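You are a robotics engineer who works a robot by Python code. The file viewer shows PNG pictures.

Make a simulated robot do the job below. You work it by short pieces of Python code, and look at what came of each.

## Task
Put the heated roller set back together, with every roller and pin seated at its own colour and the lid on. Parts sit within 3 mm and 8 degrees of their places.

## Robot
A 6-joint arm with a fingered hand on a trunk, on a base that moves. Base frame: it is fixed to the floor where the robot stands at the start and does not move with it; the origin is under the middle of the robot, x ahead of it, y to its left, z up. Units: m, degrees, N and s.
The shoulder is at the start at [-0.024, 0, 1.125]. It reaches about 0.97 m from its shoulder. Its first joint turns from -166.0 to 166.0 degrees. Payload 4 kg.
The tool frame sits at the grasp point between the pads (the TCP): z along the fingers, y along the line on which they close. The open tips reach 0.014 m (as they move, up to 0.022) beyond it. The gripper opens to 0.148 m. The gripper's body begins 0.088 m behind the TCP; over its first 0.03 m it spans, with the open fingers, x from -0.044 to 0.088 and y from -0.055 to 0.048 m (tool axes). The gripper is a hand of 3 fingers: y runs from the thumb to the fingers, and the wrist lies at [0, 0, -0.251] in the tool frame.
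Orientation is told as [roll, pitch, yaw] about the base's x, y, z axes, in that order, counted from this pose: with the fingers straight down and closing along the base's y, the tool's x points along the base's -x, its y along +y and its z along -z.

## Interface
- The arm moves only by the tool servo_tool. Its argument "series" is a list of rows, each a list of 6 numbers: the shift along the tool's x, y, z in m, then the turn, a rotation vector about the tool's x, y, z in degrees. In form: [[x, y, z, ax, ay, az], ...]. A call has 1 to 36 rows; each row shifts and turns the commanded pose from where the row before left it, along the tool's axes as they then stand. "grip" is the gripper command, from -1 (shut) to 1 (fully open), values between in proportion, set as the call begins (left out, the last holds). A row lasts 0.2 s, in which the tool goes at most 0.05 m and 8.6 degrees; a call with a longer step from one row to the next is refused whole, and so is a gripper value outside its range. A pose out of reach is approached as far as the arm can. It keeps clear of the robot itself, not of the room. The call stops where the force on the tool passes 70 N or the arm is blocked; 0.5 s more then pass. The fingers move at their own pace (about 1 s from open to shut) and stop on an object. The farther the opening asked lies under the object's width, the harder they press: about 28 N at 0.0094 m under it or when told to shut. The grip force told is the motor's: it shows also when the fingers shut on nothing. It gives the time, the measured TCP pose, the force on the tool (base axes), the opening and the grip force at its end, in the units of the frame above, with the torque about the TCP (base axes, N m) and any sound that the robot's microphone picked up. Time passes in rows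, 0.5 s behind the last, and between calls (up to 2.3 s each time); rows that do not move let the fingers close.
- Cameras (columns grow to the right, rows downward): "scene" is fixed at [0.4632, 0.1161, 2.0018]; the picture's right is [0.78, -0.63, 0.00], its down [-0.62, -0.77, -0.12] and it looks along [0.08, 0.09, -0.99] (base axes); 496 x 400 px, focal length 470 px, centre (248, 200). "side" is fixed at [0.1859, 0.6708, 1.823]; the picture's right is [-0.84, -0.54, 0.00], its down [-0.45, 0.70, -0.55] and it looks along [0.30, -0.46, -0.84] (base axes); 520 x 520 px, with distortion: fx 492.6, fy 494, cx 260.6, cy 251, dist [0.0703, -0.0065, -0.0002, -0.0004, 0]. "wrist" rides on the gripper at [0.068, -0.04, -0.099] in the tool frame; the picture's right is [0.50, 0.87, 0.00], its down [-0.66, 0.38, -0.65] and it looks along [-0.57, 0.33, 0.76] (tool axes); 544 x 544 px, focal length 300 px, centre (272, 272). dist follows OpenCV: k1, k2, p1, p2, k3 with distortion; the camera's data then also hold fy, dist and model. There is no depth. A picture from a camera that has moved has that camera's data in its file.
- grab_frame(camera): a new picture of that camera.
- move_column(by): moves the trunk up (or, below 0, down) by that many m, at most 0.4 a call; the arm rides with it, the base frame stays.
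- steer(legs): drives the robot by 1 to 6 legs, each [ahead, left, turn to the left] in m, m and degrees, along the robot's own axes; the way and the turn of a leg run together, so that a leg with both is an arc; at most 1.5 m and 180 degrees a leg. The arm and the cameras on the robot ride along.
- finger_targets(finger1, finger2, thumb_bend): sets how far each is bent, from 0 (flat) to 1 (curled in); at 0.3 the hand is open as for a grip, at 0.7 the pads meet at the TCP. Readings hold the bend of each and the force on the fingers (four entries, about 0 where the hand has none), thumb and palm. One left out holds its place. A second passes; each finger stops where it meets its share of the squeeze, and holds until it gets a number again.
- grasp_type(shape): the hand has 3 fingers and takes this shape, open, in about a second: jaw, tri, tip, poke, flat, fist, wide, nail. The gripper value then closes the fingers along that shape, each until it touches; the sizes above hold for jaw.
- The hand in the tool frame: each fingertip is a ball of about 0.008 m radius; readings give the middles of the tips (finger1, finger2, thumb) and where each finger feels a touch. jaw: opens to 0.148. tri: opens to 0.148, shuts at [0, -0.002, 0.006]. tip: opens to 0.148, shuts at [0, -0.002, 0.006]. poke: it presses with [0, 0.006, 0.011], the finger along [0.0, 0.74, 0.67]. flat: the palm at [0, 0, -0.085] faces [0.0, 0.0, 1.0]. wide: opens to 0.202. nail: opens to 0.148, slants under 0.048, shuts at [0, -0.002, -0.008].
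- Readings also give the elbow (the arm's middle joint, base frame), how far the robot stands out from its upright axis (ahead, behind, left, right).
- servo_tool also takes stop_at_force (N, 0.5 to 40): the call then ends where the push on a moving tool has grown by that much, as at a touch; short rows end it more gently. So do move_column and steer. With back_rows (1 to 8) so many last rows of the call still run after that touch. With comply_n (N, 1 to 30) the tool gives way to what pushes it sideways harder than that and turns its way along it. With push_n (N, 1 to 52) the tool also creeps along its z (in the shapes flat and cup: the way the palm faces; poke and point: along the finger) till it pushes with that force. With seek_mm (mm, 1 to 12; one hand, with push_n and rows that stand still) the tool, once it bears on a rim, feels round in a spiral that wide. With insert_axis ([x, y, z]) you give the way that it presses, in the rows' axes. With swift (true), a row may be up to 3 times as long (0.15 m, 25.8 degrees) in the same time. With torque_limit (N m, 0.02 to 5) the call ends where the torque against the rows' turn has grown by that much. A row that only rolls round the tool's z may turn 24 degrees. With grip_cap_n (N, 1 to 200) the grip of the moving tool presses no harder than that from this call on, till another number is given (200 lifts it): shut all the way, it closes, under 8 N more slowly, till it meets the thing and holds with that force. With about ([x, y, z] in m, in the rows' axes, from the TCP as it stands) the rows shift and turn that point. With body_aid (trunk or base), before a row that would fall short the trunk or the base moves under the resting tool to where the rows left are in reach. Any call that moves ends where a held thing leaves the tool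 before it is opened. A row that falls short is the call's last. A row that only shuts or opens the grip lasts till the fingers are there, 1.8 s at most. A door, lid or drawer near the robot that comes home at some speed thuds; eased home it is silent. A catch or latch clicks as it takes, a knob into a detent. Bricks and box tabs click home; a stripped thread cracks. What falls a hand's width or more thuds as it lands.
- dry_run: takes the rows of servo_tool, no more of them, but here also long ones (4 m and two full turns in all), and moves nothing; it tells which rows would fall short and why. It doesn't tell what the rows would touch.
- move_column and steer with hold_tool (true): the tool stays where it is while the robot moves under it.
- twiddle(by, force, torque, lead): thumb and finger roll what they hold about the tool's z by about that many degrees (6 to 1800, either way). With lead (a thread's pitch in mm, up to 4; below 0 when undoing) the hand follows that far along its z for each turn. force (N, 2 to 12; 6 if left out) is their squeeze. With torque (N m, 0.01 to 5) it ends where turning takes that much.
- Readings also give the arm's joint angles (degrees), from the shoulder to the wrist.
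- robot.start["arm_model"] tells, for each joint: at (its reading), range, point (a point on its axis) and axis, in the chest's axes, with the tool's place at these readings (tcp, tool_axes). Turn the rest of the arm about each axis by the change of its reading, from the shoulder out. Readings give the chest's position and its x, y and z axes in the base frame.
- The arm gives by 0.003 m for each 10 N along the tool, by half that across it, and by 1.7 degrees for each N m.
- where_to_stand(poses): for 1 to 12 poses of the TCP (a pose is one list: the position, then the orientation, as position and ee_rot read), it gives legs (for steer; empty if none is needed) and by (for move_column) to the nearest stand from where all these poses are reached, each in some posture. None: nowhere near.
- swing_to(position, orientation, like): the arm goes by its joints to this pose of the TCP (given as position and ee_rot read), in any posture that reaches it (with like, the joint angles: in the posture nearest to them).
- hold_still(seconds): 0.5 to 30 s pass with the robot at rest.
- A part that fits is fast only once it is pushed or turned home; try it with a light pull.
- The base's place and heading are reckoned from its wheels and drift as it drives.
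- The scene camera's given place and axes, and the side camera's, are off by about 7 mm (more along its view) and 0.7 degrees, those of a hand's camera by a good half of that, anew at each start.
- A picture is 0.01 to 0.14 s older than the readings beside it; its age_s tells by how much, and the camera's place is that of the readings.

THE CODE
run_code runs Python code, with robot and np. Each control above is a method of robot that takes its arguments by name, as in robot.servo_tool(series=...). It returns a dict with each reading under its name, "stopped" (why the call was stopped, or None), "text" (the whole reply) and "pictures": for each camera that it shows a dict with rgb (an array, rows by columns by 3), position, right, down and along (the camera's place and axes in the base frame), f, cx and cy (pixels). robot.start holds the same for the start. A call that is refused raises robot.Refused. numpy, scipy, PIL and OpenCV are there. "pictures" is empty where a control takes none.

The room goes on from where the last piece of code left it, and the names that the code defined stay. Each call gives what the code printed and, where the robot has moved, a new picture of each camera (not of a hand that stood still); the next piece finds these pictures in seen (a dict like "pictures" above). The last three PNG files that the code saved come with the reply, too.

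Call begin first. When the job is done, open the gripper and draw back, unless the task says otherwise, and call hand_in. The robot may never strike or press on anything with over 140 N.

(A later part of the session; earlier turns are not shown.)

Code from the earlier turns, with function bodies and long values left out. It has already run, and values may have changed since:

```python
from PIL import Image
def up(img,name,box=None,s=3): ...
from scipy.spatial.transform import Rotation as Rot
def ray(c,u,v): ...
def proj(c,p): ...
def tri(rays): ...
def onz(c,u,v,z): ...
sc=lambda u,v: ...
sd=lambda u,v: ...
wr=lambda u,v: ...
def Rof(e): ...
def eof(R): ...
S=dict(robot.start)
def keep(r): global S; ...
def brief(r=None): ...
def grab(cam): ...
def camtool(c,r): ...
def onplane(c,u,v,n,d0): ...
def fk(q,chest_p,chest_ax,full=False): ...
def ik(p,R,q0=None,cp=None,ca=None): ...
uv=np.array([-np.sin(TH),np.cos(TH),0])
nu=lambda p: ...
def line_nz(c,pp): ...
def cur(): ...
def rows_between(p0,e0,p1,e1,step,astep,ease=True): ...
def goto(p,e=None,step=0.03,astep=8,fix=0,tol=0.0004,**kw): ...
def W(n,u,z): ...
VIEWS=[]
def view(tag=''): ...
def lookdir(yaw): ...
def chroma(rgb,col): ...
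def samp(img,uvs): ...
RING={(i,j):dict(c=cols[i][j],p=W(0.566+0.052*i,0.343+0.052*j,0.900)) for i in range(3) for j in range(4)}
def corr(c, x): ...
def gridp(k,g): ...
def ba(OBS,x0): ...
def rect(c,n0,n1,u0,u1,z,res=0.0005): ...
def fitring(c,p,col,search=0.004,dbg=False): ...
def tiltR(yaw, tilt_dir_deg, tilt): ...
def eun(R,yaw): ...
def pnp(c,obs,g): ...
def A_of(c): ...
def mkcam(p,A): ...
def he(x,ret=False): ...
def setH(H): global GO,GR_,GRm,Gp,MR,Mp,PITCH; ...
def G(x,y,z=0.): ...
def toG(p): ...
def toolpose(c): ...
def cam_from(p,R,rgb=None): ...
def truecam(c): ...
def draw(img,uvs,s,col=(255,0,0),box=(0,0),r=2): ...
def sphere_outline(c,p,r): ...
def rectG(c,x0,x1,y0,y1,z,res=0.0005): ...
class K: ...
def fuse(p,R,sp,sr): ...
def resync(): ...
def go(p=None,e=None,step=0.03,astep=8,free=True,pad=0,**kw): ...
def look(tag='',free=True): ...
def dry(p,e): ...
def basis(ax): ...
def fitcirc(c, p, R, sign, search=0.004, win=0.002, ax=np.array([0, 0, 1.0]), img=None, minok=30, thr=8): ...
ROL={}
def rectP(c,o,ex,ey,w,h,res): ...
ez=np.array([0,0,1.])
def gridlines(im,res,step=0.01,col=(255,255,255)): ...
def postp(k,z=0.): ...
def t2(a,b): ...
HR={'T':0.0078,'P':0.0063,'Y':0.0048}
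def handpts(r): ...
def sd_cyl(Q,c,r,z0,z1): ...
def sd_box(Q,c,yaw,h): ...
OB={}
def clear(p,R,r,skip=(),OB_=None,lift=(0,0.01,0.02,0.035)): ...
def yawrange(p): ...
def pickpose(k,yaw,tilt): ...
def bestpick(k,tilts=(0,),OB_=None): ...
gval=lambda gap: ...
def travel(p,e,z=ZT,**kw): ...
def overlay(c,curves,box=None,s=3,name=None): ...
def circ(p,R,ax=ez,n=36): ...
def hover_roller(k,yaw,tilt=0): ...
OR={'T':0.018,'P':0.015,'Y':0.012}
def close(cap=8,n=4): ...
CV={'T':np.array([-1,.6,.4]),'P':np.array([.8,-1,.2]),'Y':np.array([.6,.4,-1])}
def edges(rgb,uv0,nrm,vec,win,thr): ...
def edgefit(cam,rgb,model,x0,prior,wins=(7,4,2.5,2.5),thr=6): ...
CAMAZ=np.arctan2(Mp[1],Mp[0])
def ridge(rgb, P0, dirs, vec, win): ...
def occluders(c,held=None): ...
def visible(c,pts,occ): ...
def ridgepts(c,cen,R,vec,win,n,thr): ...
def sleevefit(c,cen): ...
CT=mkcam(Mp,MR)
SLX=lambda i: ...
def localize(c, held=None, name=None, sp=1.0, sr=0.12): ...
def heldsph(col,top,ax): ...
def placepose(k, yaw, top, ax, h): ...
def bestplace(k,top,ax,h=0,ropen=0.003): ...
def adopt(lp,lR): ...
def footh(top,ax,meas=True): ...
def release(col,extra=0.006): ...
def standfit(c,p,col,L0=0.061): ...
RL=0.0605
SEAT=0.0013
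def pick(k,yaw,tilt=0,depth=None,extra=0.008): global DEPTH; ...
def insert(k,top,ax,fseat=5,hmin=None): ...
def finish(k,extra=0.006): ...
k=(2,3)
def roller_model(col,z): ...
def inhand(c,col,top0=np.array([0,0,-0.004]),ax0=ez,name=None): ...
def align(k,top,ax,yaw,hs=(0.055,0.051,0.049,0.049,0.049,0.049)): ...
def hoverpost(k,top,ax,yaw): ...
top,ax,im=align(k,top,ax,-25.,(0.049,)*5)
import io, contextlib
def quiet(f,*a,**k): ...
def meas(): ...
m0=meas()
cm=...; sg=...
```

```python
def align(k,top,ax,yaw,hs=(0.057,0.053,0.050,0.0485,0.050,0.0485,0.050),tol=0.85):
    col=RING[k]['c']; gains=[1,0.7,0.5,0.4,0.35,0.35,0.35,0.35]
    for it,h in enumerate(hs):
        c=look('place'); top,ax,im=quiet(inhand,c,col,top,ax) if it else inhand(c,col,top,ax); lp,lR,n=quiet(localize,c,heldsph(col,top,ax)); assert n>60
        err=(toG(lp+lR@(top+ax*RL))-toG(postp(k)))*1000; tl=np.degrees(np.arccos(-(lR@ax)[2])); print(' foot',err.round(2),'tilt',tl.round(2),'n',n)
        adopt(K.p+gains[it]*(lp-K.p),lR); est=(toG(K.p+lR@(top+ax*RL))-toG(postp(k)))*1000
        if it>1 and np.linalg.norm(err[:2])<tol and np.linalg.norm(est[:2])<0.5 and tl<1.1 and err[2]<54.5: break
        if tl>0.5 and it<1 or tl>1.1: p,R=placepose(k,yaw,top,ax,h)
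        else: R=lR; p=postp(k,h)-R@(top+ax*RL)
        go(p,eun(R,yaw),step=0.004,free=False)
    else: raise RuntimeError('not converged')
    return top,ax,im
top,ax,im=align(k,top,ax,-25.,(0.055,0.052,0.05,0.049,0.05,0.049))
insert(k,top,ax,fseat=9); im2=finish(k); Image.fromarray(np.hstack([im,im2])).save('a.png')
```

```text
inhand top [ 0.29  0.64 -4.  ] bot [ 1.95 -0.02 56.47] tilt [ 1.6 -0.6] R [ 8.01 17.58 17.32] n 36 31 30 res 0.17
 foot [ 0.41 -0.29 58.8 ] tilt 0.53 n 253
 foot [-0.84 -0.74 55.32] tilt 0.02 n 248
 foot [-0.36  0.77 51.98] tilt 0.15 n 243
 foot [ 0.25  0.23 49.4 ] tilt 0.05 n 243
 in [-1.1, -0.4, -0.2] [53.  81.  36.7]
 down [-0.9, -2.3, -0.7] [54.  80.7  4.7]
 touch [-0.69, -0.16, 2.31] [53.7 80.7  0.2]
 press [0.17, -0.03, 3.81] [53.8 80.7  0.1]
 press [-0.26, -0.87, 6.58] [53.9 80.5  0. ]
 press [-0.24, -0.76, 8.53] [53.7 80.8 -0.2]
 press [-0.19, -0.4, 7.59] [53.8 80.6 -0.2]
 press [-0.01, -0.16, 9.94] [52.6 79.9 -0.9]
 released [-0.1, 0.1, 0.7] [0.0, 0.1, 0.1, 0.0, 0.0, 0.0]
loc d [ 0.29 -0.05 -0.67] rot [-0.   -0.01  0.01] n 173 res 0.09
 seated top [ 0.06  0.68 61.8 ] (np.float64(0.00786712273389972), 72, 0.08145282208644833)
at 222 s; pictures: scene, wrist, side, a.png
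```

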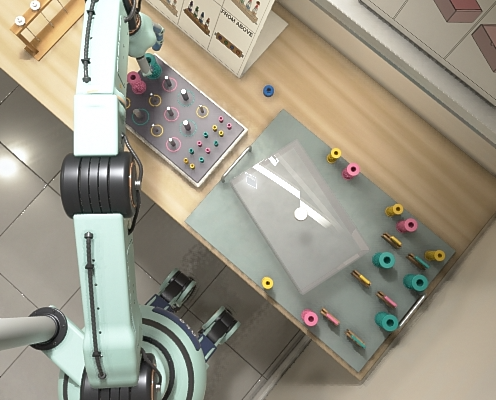

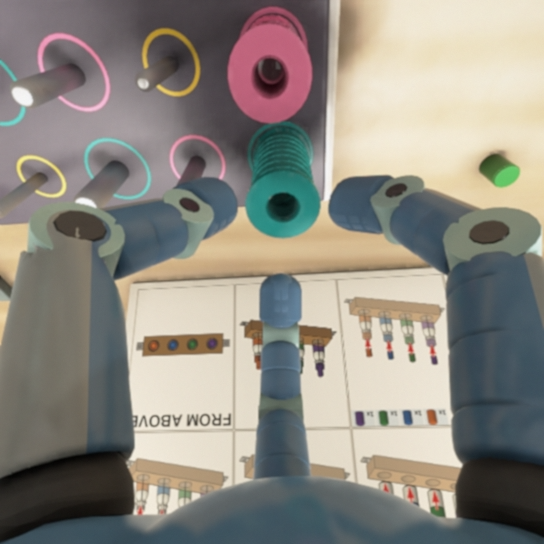

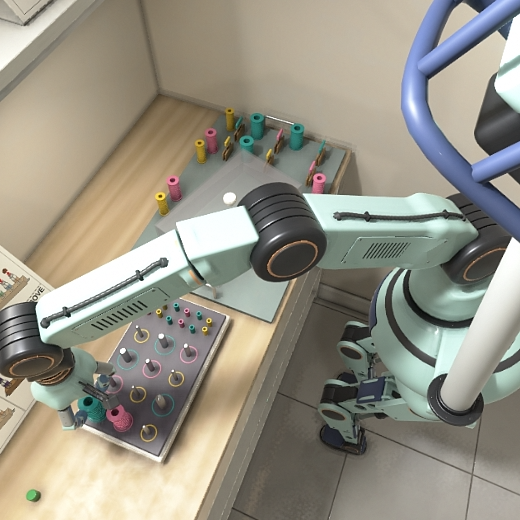

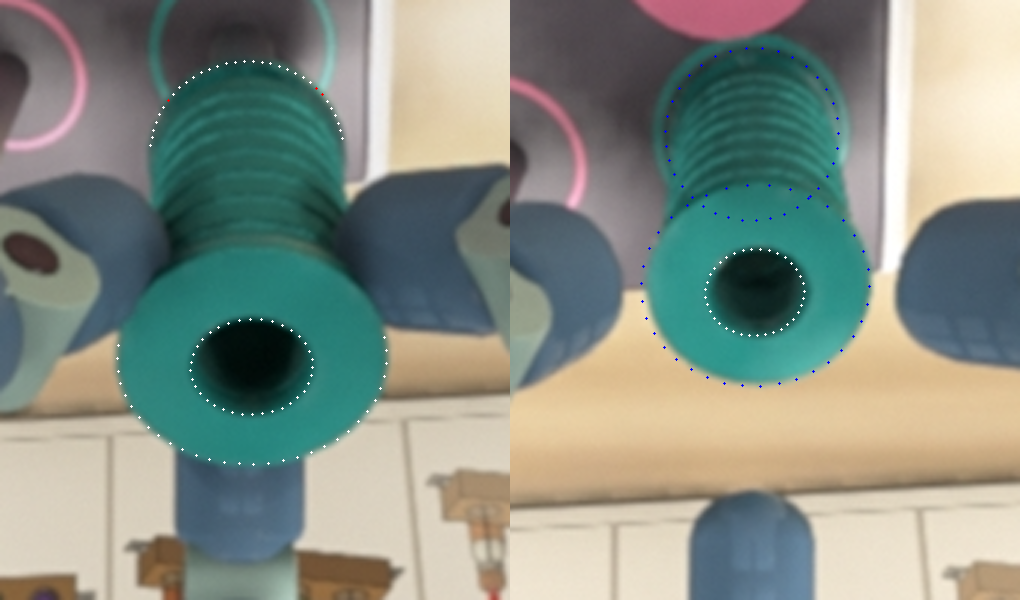

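```python
def do(src,k,pyaw,yaw,tilt=0,depth=None,extra=0.008):
    global top,ax
    top,ax,im1=pick(src,pyaw,tilt,depth,extra)
    top,ax,im2=hoverpost(k,top,ax,yaw)
    cl=clear(*placepose(k,yaw,top,ax,SEAT),OR[src[0]]+0.011,('post%d%d'%k,)); print('place clear',cl); assert cl[0]>0.003
    Image.fromarray(np.hstack([im1,im2])).save('a.png')
    insert(k,top,ax,fseat=3.5); im3=finish(k); Image.fromarray(np.hstack([im1,im2,im3])).save('a.png')
do('Y1',(0,3),-95.,-75.)
```

```text
pick Y1 clear (0.0137, 'lid')
 hover err [ 0.5 -1.4]
 hover err [0.4 1. ]
 pre err [-0.2 -0.5  0. ] [-0.9, -0.2, 0.6]
 gap 0.0165 [7.2, 6.8, 0.0, 0.0, 7.0, 0.0] [-0.1, 0.04, 0.15]
 inhand top [-2.07  0.62 -4.  ] bot [-1.72  0.3  56.5 ] tilt [ 0.3 -0.3] R [ 4.97 12.07 11.63] n 36 31 33 res 0.09
 inhand top [-1.78  0.66 -4.  ] bot [-2.23 -0.4  56.49] tilt [-0.4 -1. ] R [ 4.98 12.09 11.8 ] n 36 31 33 res 0.14
 foot [-1.13 -1.39 65.9 ] tilt 1.09 n 196
 foot [ 0.54 -0.06 58.54] tilt 0.2 n 198
 foot [ 1.18  0.35 52.51] tilt 1.37 n 203
 foot [ 0.27  0.79 50.45] tilt 0.31 n 194
place clear (0.019, 'r13')
 in [-0.4, 0.3, 0.0] [-53.   79.7  37.7]
 down [1.5, -0.9, 0.2] [-54.   80.5   6.8]
 touch [2.76, -2.05, 0.65] [-54.3  80.7   0.7]
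 press [1.99, -1.65, 0.55] [-54.6  80.3  -0.1]
 press [0.77, -0.67, 2.05] [-54.4  80.   -0.4]
 press [1.39, -0.51, 4.36] [-54.1  80.3  -1. ]
 released [0.8, -0.3, 0.1] [0.0, 0.0, 0.0, 0.0, 0.1, 0.1]
loc d [-0.57 -0.1  -0.06] rot [ 0.21  0.14 -0.  ] n 240 res 0.07
 seated top [ 0.64 -0.07 61.8 ] (np.float64(0.004700752231896834), 72, 0.05683445873351989)
at 265 s; pictures: scene, wrist, side, a.png
```

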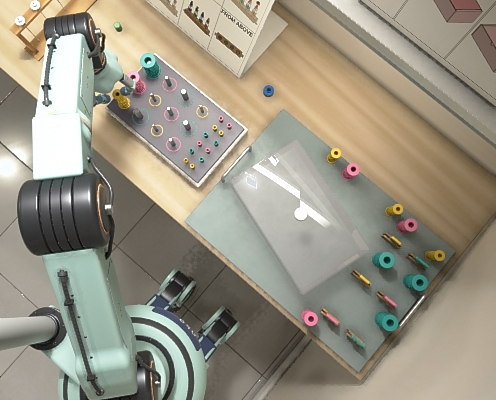

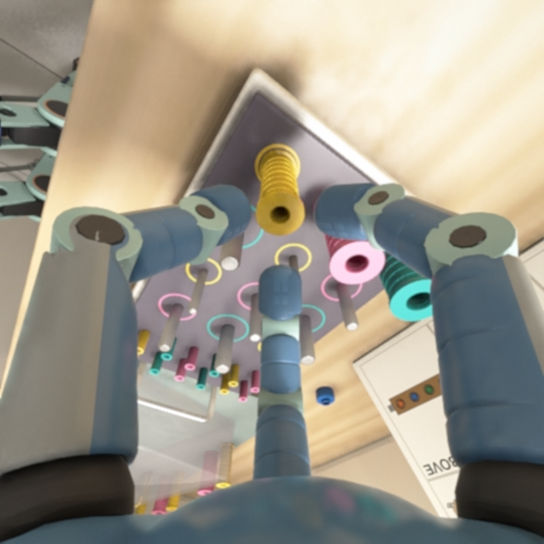

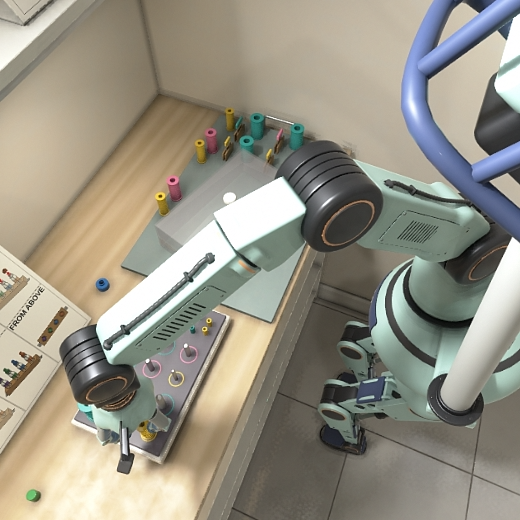

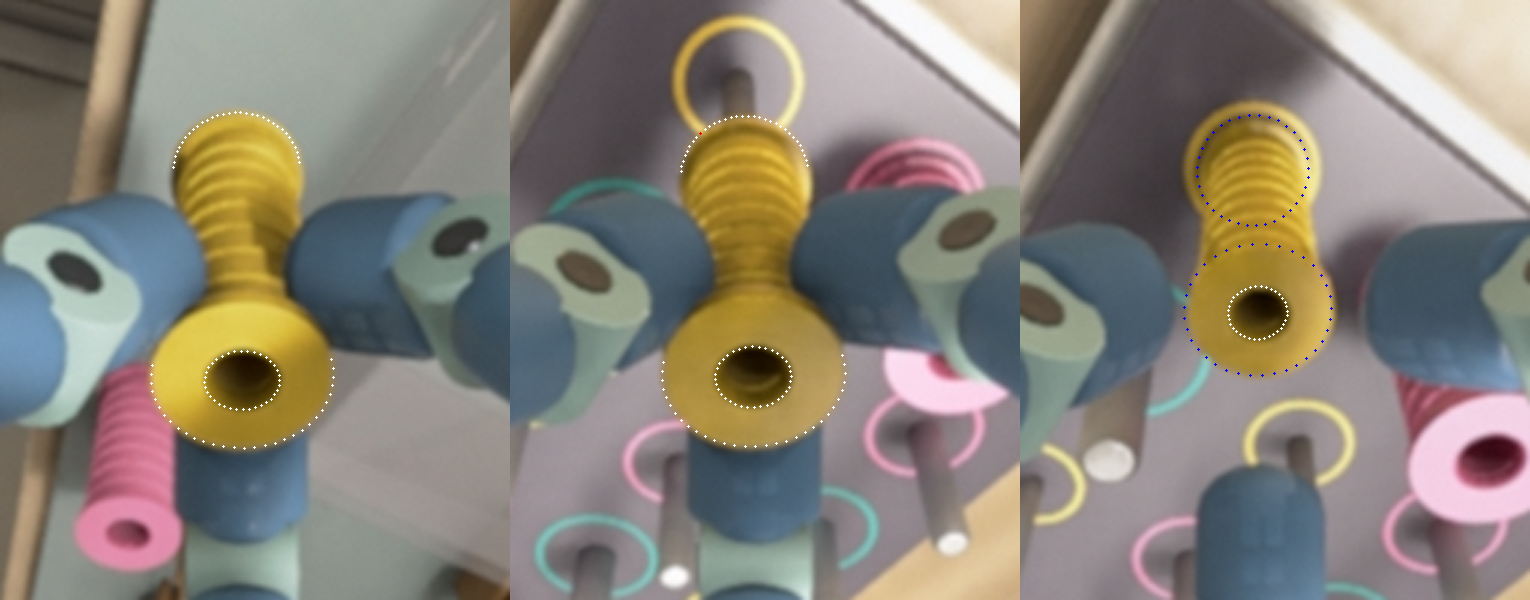

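```python
do('Y2',(1,2),-50.,-120.)
```

```text
pick Y2 clear (0.0183, 'lid')
 hover err [0.1 0.4]
 pre err [ 0.  -0.8  0. ] [0.1, -0.1, 0.1]
 gap 0.0182 [4.2, 4.6, 0.0, 0.0, 4.5, 0.0] [-0.04, -0.19, 0.21]
 inhand top [-3.3  -1.22 -4.  ] bot [-1.82 -3.59 56.44] tilt [ 1.4 -2.2] R [ 4.96 11.69 11.63] n 36 31 33 res 0.13
 inhand top [-2.86 -0.05 -4.  ] bot [-1.41 -3.85 56.36] tilt [ 1.4 -3.6] R [ 4.99 12.14 11.74] n 36 31 33 res 0.11
 foot [ 0.82 -0.34 65.3 ] tilt 1.29 n 255
 foot [ 0.04  0.23 56.97] tilt 0.25 n 256
 foot [-0.49 -1.13 53.26] tilt 0.45 n 263
 foot [ 0.43 -0.4  49.62] tilt 0.44 n 263
place clear (0.0129, 'r13')
 in [0.3, -0.4, -0.1] [-1.1 27.8 38.5]
 down [-0.5, 0.2, 0.1] [-1.  26.4  5. ]
 touch [-0.23, 0.34, -0.25] [ 0.3 27.2 -0.2]
 press [-0.07, 0.29, 1.07] [-0.1 26.8 -0.4]
 press [-0.04, -0.98, 2.67] [ 0.4 27.  -0.9]
 press [0.12, -0.45, 4.57] [-0.7 26.8 -2.1]
 released [-1.3, 0.8, -1.0] [0.0, 0.1, 0.0, 0.0, 0.0, 0.0]
loc d [ 0.16 -0.54  0.64] rot [ 0.05 -0.   -0.01] n 262 res 0.07
 seated top [ 0.23 -0.57 61.8 ] (np.float64(0.004741383868168466), 72, 0.05154300540381085)
at 306 s; pictures: scene, wrist, side, a.png
```

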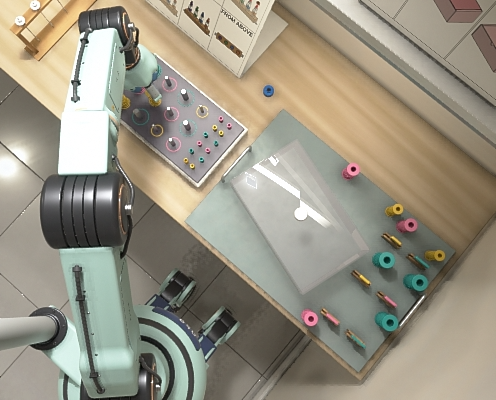

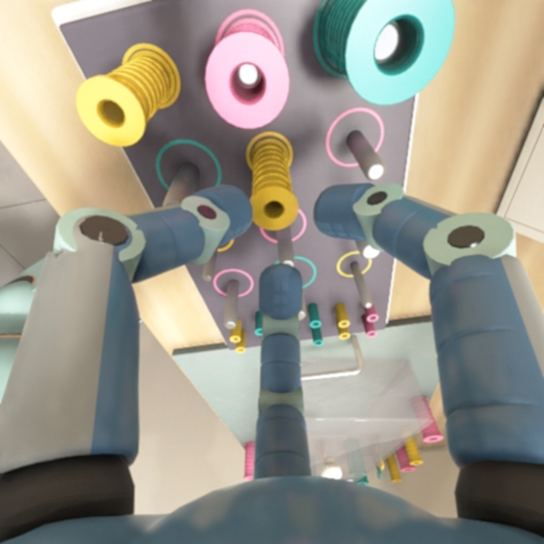

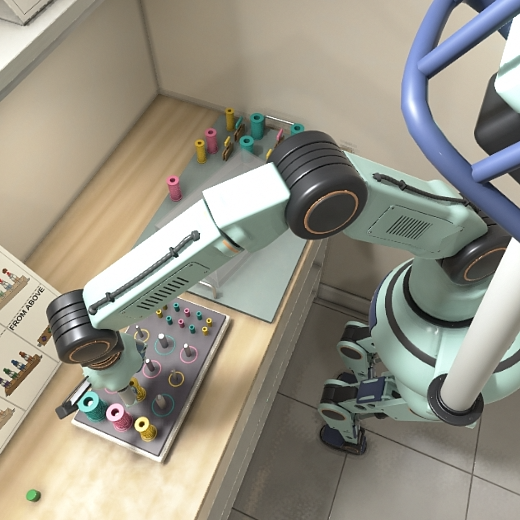

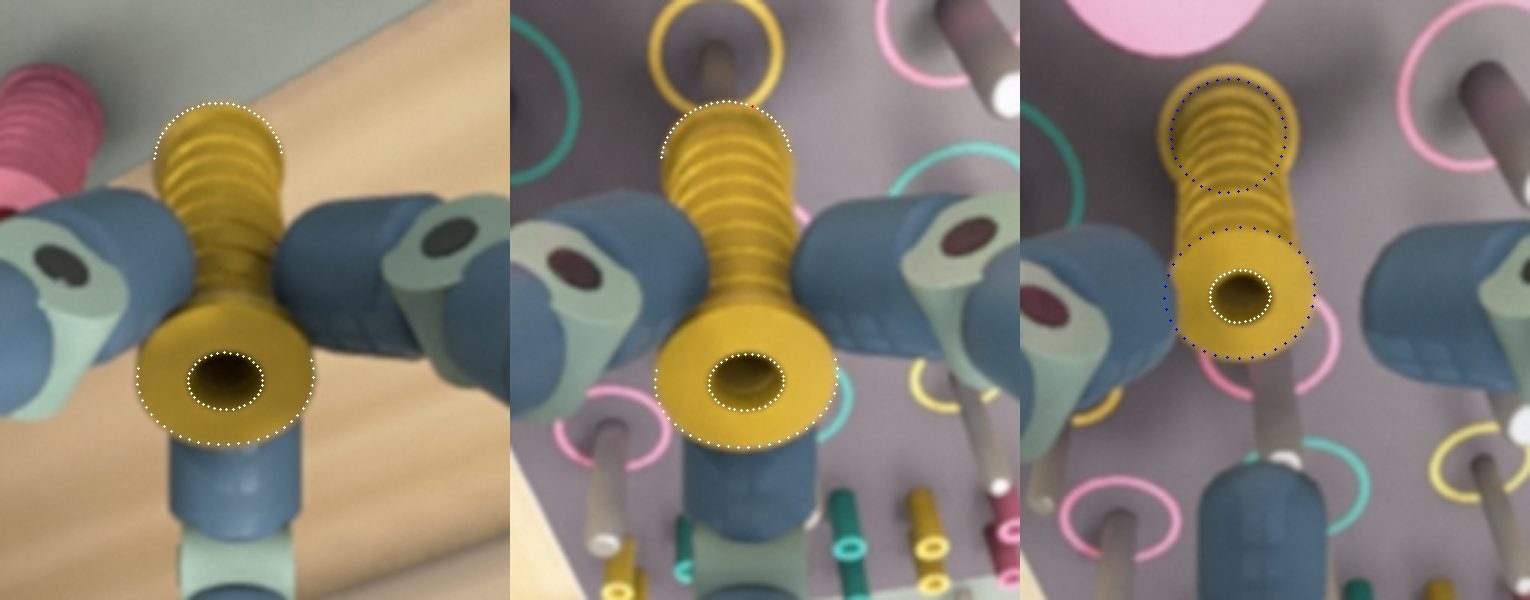

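```python
def finish(k,extra=0.007):
    col=RING[k]['c']; release(col,extra); print(' released',S['wrist_force'],S['finger forces'])
    tipc=K.p+Rof(K.e)[:,2]*0.006; d=postp(k)-tipc; d[2]=0
    if np.linalg.norm(d)>0.001: go(K.p+d,free=False)
    r=go(K.p+ez*0.035,step=0.007,free=False); K.P=1.0; K.fresh=True; fuse(np.array(S['position']),Rof(S['ee_rot']),0.6,0.08)
    OB['r%d%d'%k]=('c',postp(k),OR[col],GO[2],GO[2]+0.062)
    c=look('check'); lp,lR,n=localize(c); cc=cam_from(lp,lR,c['rgb'])
    f=fitcirc(cc,postp(k,0.0618),HR[col],1,search=0.003); print(' seated top',((toG(f[0])-toG(postp(k)))*1000).round(2),f[1:])
    return overlay(cc,[(circ(postp(k,0.0618),HR[col]),(255,255,255)),(circ(postp(k,0.0618),OR[col]),(0,0,255)),(circ(postp(k),OR[col]),(0,0,255))],(200,110,370,310),3)
do('P2',(2,2),-125.,-120.)
```

```text
pick P2 clear (0.0187, 'lid')
 hover err [-0.1  2.3]
 hover err [ 0.2 -0.8]
 pre err [0.7 0.8 0. ] [-0.7, 0.2, 0.0]
 gap 0.0229 [6.9, 7.1, 0.0, 0.0, 6.6, 0.0] [-0.02, 0.07, 0.25]
 inhand top [-0.43  1.01 -4.  ] bot [-0.48 -0.71 56.48] tilt [-0.1 -1.6] R [ 6.44 15.09 14.69] n 36 31 33 res 0.12
 inhand top [-0.36  1.49 -4.  ] bot [-0.3  -0.1  56.48] tilt [ 0.1 -1.5] R [ 6.45 15.02 14.77] n 36 31 31 res 0.11
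 foot [ 0.78 -2.18 64.86] tilt 0.14 n 203
 foot [ 0.68  1.64 57.8 ] tilt 0.55 n 200
 foot [ 0.32  0.06 53.63] tilt 0.58 n 196
place clear (0.0091, 'r13')
 in [0.5, 0.8, 0.5] [54.1 26.8 40. ]
 down [0.5, 0.6, -1.1] [53.4 27.1  5.3]
 touch [-0.8, 0.35, 4.39] [52.5 26.4  1.4]
 released [0.0, -1.0, 0.4] [0.0, 0.0, 0.0, 0.1, 0.1, 0.0]
loc d [-0.71 -0.63  0.77] rot [ 0.04  0.01 -0.03] n 218 res 0.07
 seated top [ 0.3  -0.77 61.8 ] (np.float64(0.006349400378803052), 72, 0.05230669928098486)
at 343 s; pictures: scene, wrist, side, a.png
```

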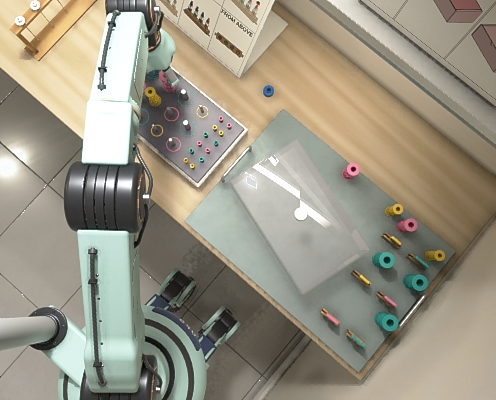

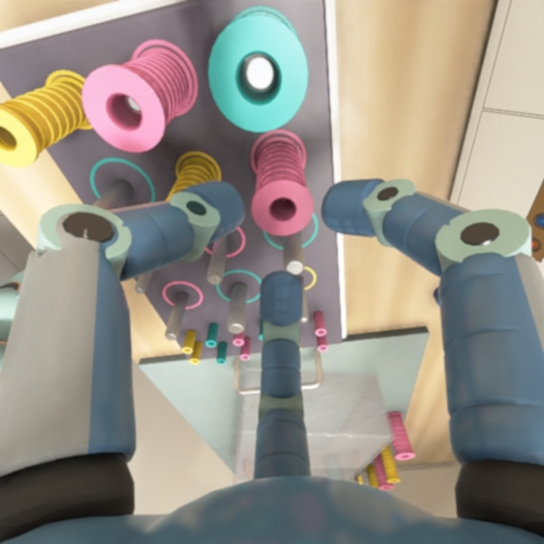

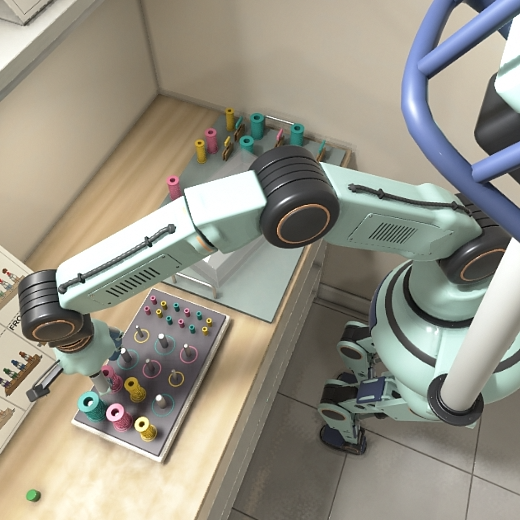

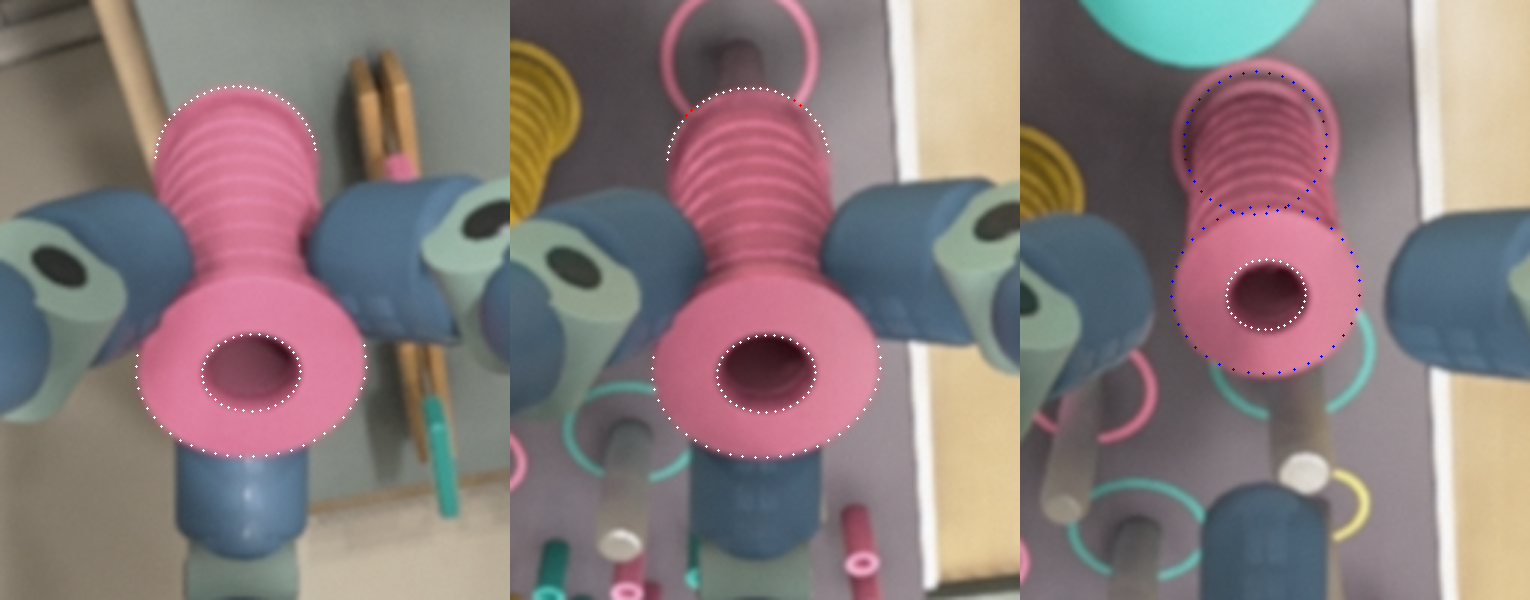

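```python
do('T3',(0,2),-90.,-85.)
import shutil; shutil.copy('a.png','b.png')
do('P3',(1,1),-125.,-100.)
```

```text
pick T3 clear (0.0138, 'pY1')
 hover err [-2.1  0.5]
 hover err [-0.1 -0.5]
 pre err [-0.2  1.2  0. ] [-0.5, 0.1, 0.0]
 gap 0.0273 [7.5, 7.5, 0.1, 0.0, 7.2, 0.0] [0.04, -0.15, 0.26]
 inhand top [-0.69  0.11 -4.  ] bot [ 0.21 -1.02 56.48] tilt [ 0.9 -1.1] R [ 7.95 17.95 17.26] n 36 31 33 res 0.17
 inhand top [-0.54  2.1  -4.  ] bot [-0.23 -0.3  56.45] tilt [ 0.3 -2.3] R [ 8.23 17.92 17.57] n 36 27 31 res 0.15
 foot [ 1.19 -1.69 66.45] tilt 1.23 n 165
 foot [ 0.55  0.45 57.02] tilt 0.72 n 174
 foot [ 1.05 -0.18 53.22] tilt 0.77 n 183
 foot [-0.41  0.26 50.01] tilt 0.68 n 189
place clear (0.0081, 'r03')
 in [0.2, -0.3, -0.4] [-53.6  27.3  37.8]
 down [0.9, 0.6, -0.1] [-53.   27.2   6.5]
 touch [0.32, 0.16, 0.81] [-53.9  26.1   0.3]
 press [0.69, -0.13, 2.45] [-52.8  26.3   0.3]
 press [1.64, 0.83, 4.58] [-53.1  25.9   0. ]
 released [-0.4, -0.1, 0.6] [0.0, 0.0, 0.1, 0.0, 0.1, 0.0]
loc d [ 0.12 -0.04  0.34] rot [ 0.06  0.02 -0.01] n 237 res 0.08
 seated top [-0.29  0.3  61.8 ] (np.float64(0.008003899026647054), 59, 0.05749454456127978)
pick P3 clear (0.0194, 'lid')
 hover err [-0.8  1.6]
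 hover err [ 0.3 -0.6]
 pre err [-0.1 -0.6  0. ] [-0.1, -0.4, 0.5]
 gap 0.0211 [7.1, 7.1, 0.1, 0.0, 7.0, 0.1] [-0.04, -0.02, 0.23]
 inhand top [-1.91  0.44 -4.  ] bot [-0.76  0.42 56.49] tilt [ 1.1 -0. ] R [ 6.63 15.39 14.77] n 36 31 33 res 0.11
 inhand top [-2.07  1.27 -4.  ] bot [-0.51 -1.47 56.42] tilt [ 1.5 -2.6] R [ 6.68 15.59 14.79] n 36 27 32 res 0.14
 foot [-2.07  0.13 65.92] tilt 2.61 n 199
 foot [ 2.25 -0.39 56.88] tilt 1.18 n 204
 foot [-0.11 -0.3  53.61] tilt 0.89 n 206
place clear (0.0105, 'r22')
 in [-0.1, -0.8, -0.4] [ -1.  -28.3  38.6]
 down [0.3, -1.1, -0.6] [ -0.4 -26.4   4.2]
 touch [-0.37, -1.04, 0.27] [  1.  -26.6   0.4]
 press [-0.3, 0.34, -0.45] [  1.  -26.6   0.3]
 press [-0.01, -0.9, 3.45] [  0.  -26.6  -1.4]
 press [-0.49, -0.5, 4.72] [  0.  -26.5  -1.5]
 released [0.9, 0.1, 0.2] [0.0, 0.0, 0.0, 0.0, 0.0, 0.0]
loc d [ 0.97  0.17 -0.35] rot [0.06 0.   0.04] n 214 res 0.15
 seated top [ 0.03 -0.37 61.8 ] (np.float64(0.006301270597924728), 72, 0.07266481131274061)
at 428 s; pictures: scene, wrist, side, b.png, a.png
```

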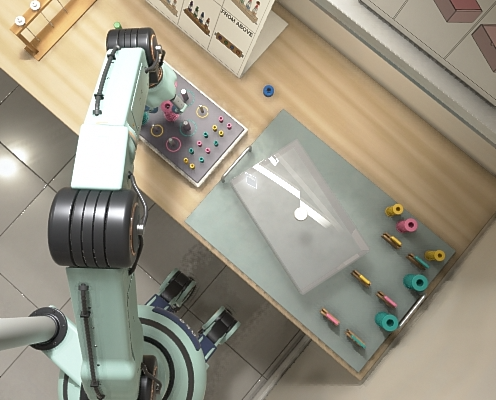

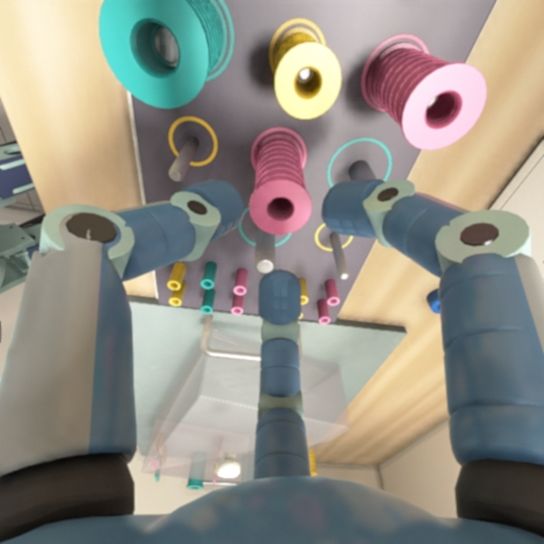

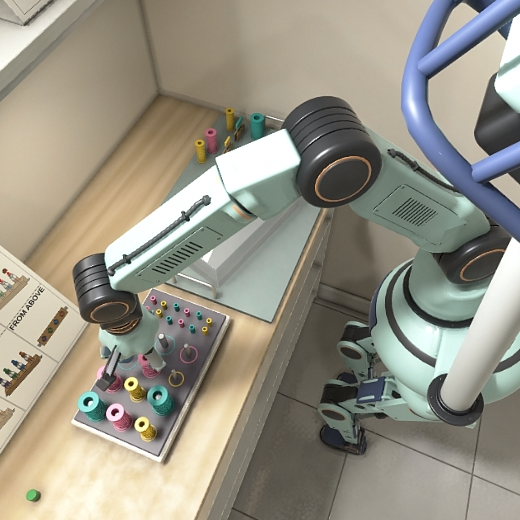

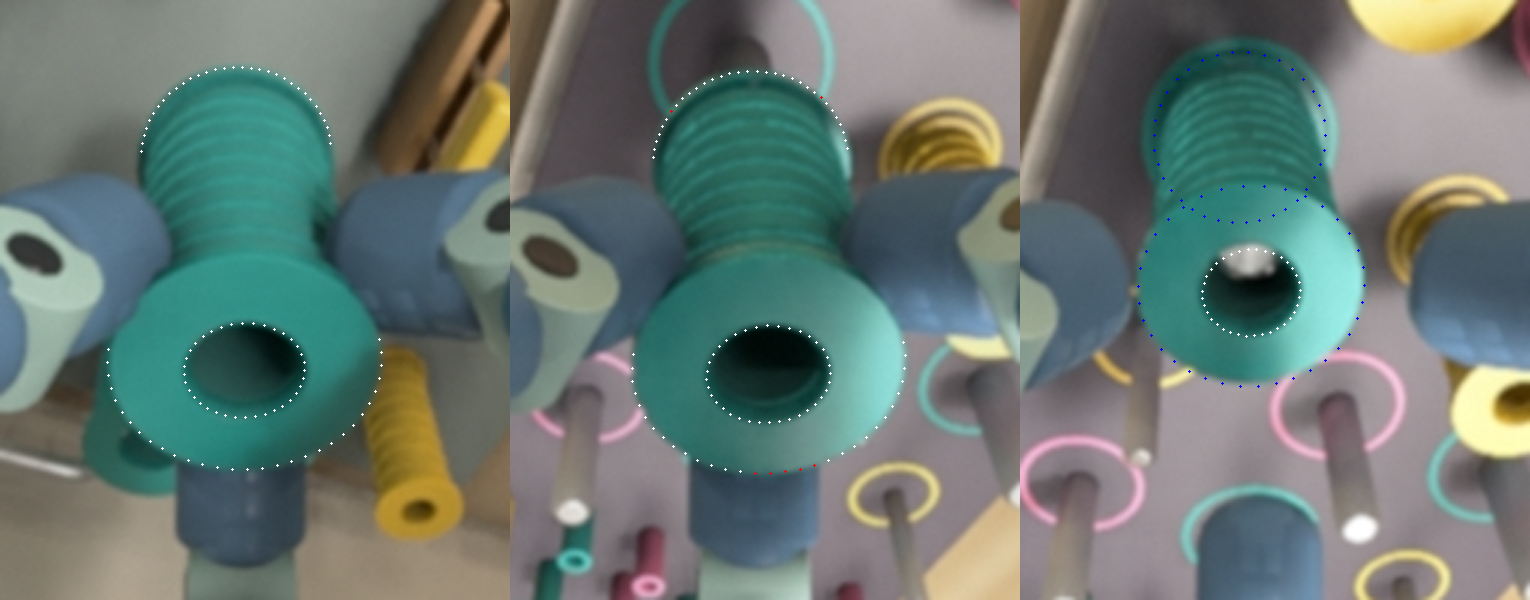

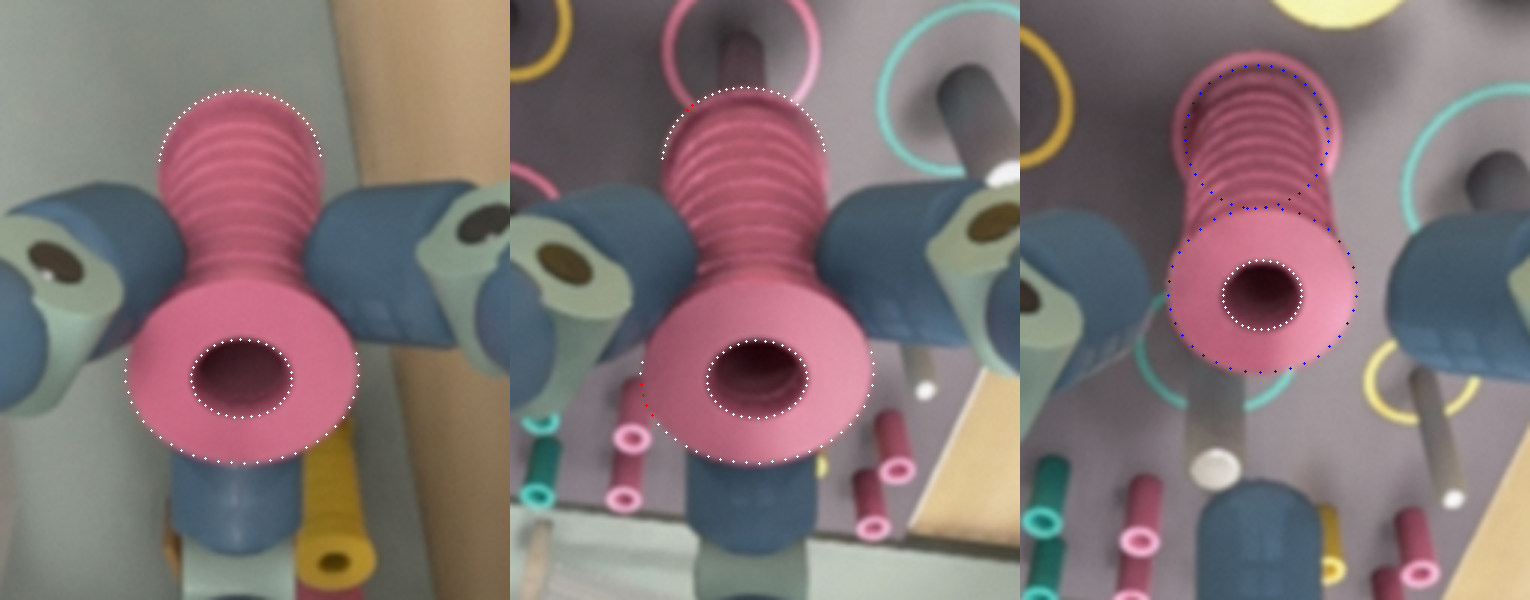

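```python
do('Y3',(0,1),-60.,-95.)
del OB['hR']
for i,n in enumerate(np.arange(0.588,0.693,0.004)): OB['hR%d'%i]=('c',W(n,-0.325,0),0.004,0.86,0.913)
for kk in ['T4','T2','Y4']:
    for dep in [0.010,0.007]:
        DEPTH=dep
        for tl in [7,10]:
            b=[x for x in bestpick(kk,(tl,))][:2]; print(kk,dep,tl,b)
```

```text
pick Y3 clear (0.0148, 'P4')
big innovation [ 4.   1.7 -1.5]
 hover err [-0.5 -0.4]
 pre err [-0.3  0.9  0. ] [0.7, 0.5, 0.8]
 gap 0.0147 [7.9, 7.6, 0.0, 0.0, 7.1, 0.1] [-0.1, 0.0, 0.18]
 inhand top [-0.53  1.69 -4.  ] bot [-0.17 -0.85 56.45] tilt [ 0.3 -2.4] R [ 4.95 11.7  11.62] n 36 29 33 res 0.14
 inhand top [-0.54  2.25 -4.  ] bot [-0.27 -1.22 56.4 ] tilt [ 0.3 -3.3] R [ 4.95 12.15 11.64] n 36 31 33 res 0.13
 foot [-0.48 -0.49 65.61] tilt 1.07 n 169
 foot [-0.08 -0.25 58.13] tilt 0.27 n 177
 foot [ 0.5  -0.15 53.98] tilt 0.69 n 176
place clear (0.009, 'r02')
 in [-0.6, 0.4, 0.2] [-52.4 -26.3  39.2]
 down [0.3, 0.7, 0.6] [-52.8 -28.4   4.4]
 touch [0.48, -0.22, 1.13] [-52.9 -26.4   1.4]
 press [0.4, -0.25, 4.87] [-53.4 -27.9  -0.3]
 released [-0.3, 0.5, -0.3] [0.1, 0.0, 0.0, 0.0, 0.0, 0.0]
loc d [ 0.52 -0.04 -0.3 ] rot [ 0.03  0.05 -0.01] n 165 res 0.14
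 seated top [-0.35 -0.08 61.8 ] (np.float64(0.004744929501209715), 72, 0.048501408194355555)
T4 0.01 7 [((0.0079, 'hR20'), -180.0, 7), ((0.0079, 'hR20'), -60.0, 7)]
T4 0.01 10 [((0.0081, 'hR20'), -180.0, 10), ((0.0081, 'hR20'), -60.0, 10)]
T4 0.007 7 [((0.0082, 'wall'), -180.0, 7), ((0.0082, 'wall'), -60.0, 7)]
T4 0.007 10 [((0.009, 'hR20'), -180.0, 10), ((0.009, 'hR20'), -60.0, 10)]
T2 0.01 7 [((0.004, 'hR6'), -160.0, 7), ((0.004, 'hR6'), -40.0, 7)]
T2 0.01 10 [((0.0043, 'hR6'), -160.0, 10), ((0.0043, 'hR6'), -40.0, 10)]
T2 0.007 7 [((0.0049, 'wall'), -160.0, 7), ((0.0049, 'wall'), -40.0, 7)]
T2 0.007 10 [((0.0055, 'hR6'), -160.0, 10), ((0.0055, 'hR6'), -40.0, 10)]
Y4 0.01 7 [((0.012, 'wall'), -155.0, 7), ((0.012, 'wall'), -35.0, 7)]
Y4 0.01 10 [((0.0124, 'pT2'), -155.0, 10), ((0.0124, 'pT2'), -35.0, 10)]
Y4 0.007 7 [((0.012, 'wall'), -155.0, 7), ((0.012, 'wall'), -35.0, 7)]
Y4 0.007 10 [((0.0127, 'pT2'), -155.0, 10), ((0.0127, 'pT2'), -35.0, 10)]
at 466 s; pictures: scene, wrist, side, a.png
```

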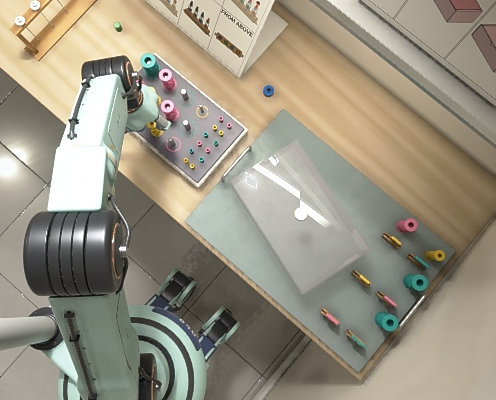

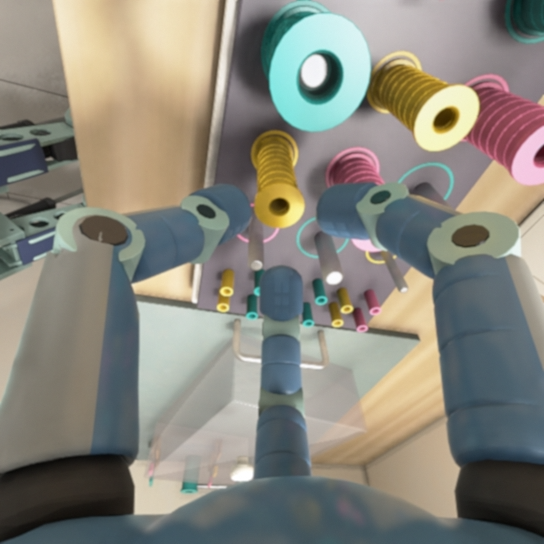

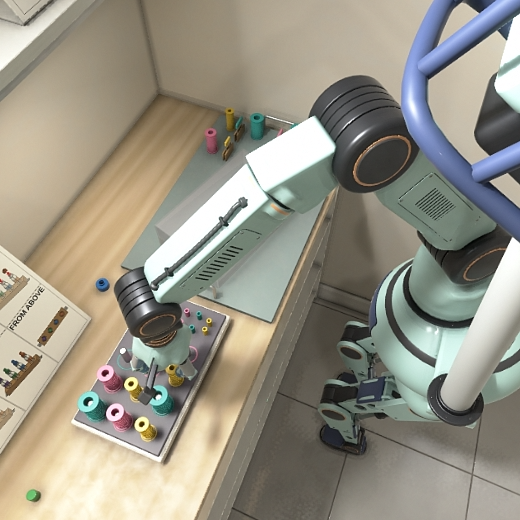

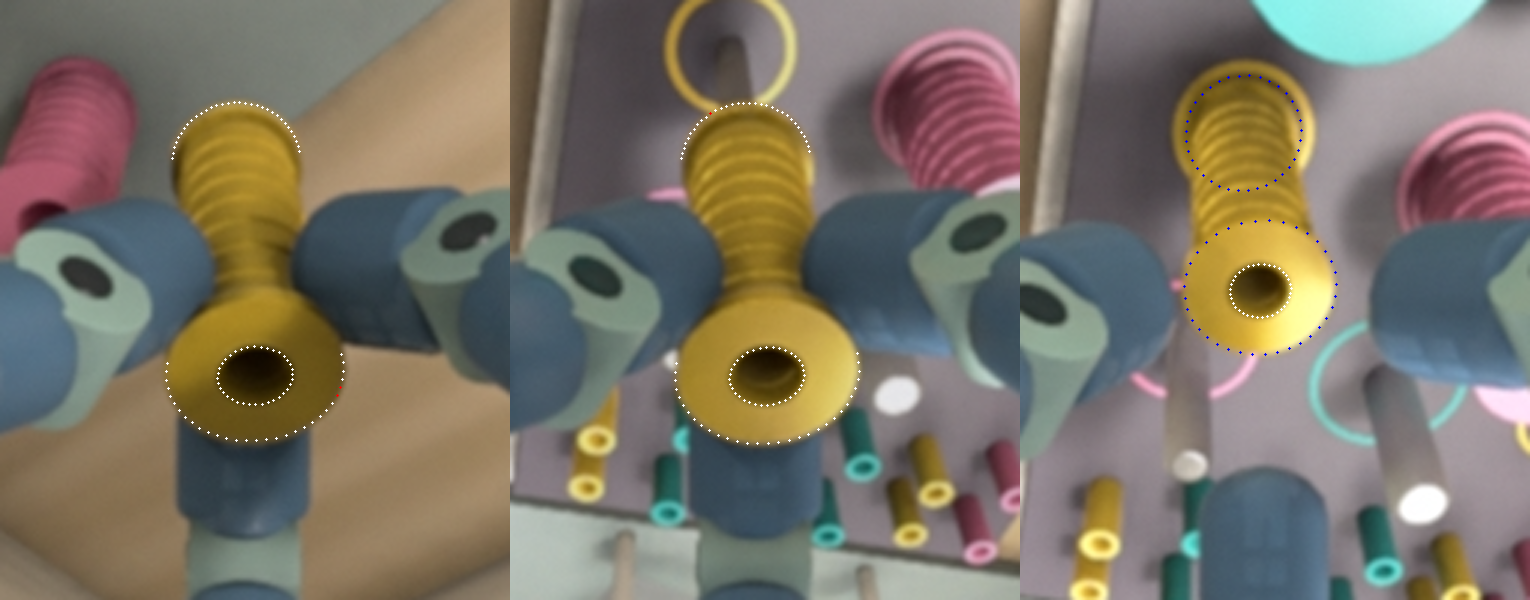

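```python
def pick(k,yaw,tilt=0,depth=None,extra=0.008):
    global DEPTH
    DEPTH=depth or 0.010; col=k[0]
    p,R=pickpose(k,yaw,tilt); e=eun(R,yaw); cl=clear(p,R,OR[col]+0.008+extra/2,(k,)); print('pick',k,'clear',cl); assert cl[0]>0.003
    off=uv*(0.07 if tilt else 0)
    r=travel(p+off,e,grip=gval(2*OR[col]+extra)); assert not r['stopped']
    if tilt:
        r=go(p+uv*0.03+ez*0.05,step=0.02); assert not r['stopped']
        r=go(p+ez*0.028,step=0.005,stop_at_force=4); assert not r['stopped']
    else: r=go(p+ez*0.026,step=0.02); assert not r['stopped']
    for it in range(3):
        c=look('pick'); f=fitcirc(c,ROL[k],HR[col],1,search=0.004); assert abs(f[1]-HR[col])<0.0007 and f[3]<0.25,f
        ROL[k]=f[0]; p,R=pickpose(k,yaw,tilt); d=(p-K.p)[:2]; print(' hover err',(d*1000).round(1),S['wrist_force'])
        if np.linalg.norm(d)<0.0012: break
        go([p[0],p[1],K.p[2]],free=False)
    r=go(p,step=0.004,stop_at_force=4,free=False); assert not r['stopped']
    top0=R.T@(ROL[k]-p); ax0=R.T@(-ez)
    c=look('pre'); f=fitcirc(c,ROL[k],HR[col],1,search=0.004); d=f[0]-ROL[k]; print(' pre err',(d*1000).round(1),S['wrist_force'],S['finger forces'])
    if np.linalg.norm(d)>0.0012: go(K.p+d*0.8,free=False)
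    r=close(8); print(' gap',r['finger_gap'],r['finger forces'],r['mean force']); assert r['finger_gap']>2*OR[col]-0.012
    r=go(K.p+ez*0.02+off*0.03,step=0.005,free=False); assert not r['stopped']
    r=go([K.p[0],K.p[1],1.0]+off*0.2,step=0.02); assert not r['stopped']
    if tilt: r=go(K.p+off*0.8+ez*0.02,step=0.02); assert not r['stopped']
    del OB[k]
    c=look('held'); top,ax,im=inhand(c,col,top0,ax0); return top,ax,im
top,ax,im1=pick('T4',-60.,9,0.009); Image.fromarray(im1).save('a.png')
print(bestplace((2,1),top,ax,SEAT)[:8])
```

```text
pick T4 clear (0.0083, 'hR20')
 hover err [0.8 0.6] [-0.4, 0.1, -0.8]
 pre err [ 0.1 -0.4  0. ] [-1.0, -0.3, 0.0] [0.0, 0.1, 0.1, 0.1, 0.0, 0.0]
 gap 0.027 [4.6, 4.3, 0.0, 0.1, 4.3, 0.0] [0.04, -0.11, -0.18]
 inhand top [-2.87  2.66 -2.89] bot [ 2.33  2.9  57.39] tilt [4.9 0.2] R [ 8.33 18.17 17.65] n 36 31 33 res 0.16
[((0.0095, 'r12'), -125.0), ((0.0094, 'r12'), -115.0), ((0.0091, 'r12'), -120.0), ((0.0088, 'r12'), -15.0), ((0.0085, 'r12'), -5.0), ((0.0082, 'r12'), -10.0), ((0.007, 'r22'), 105.0), ((0.0063, 'r11'), 0.0)]
at 486 s; pictures: scene, wrist, side, a.png
```

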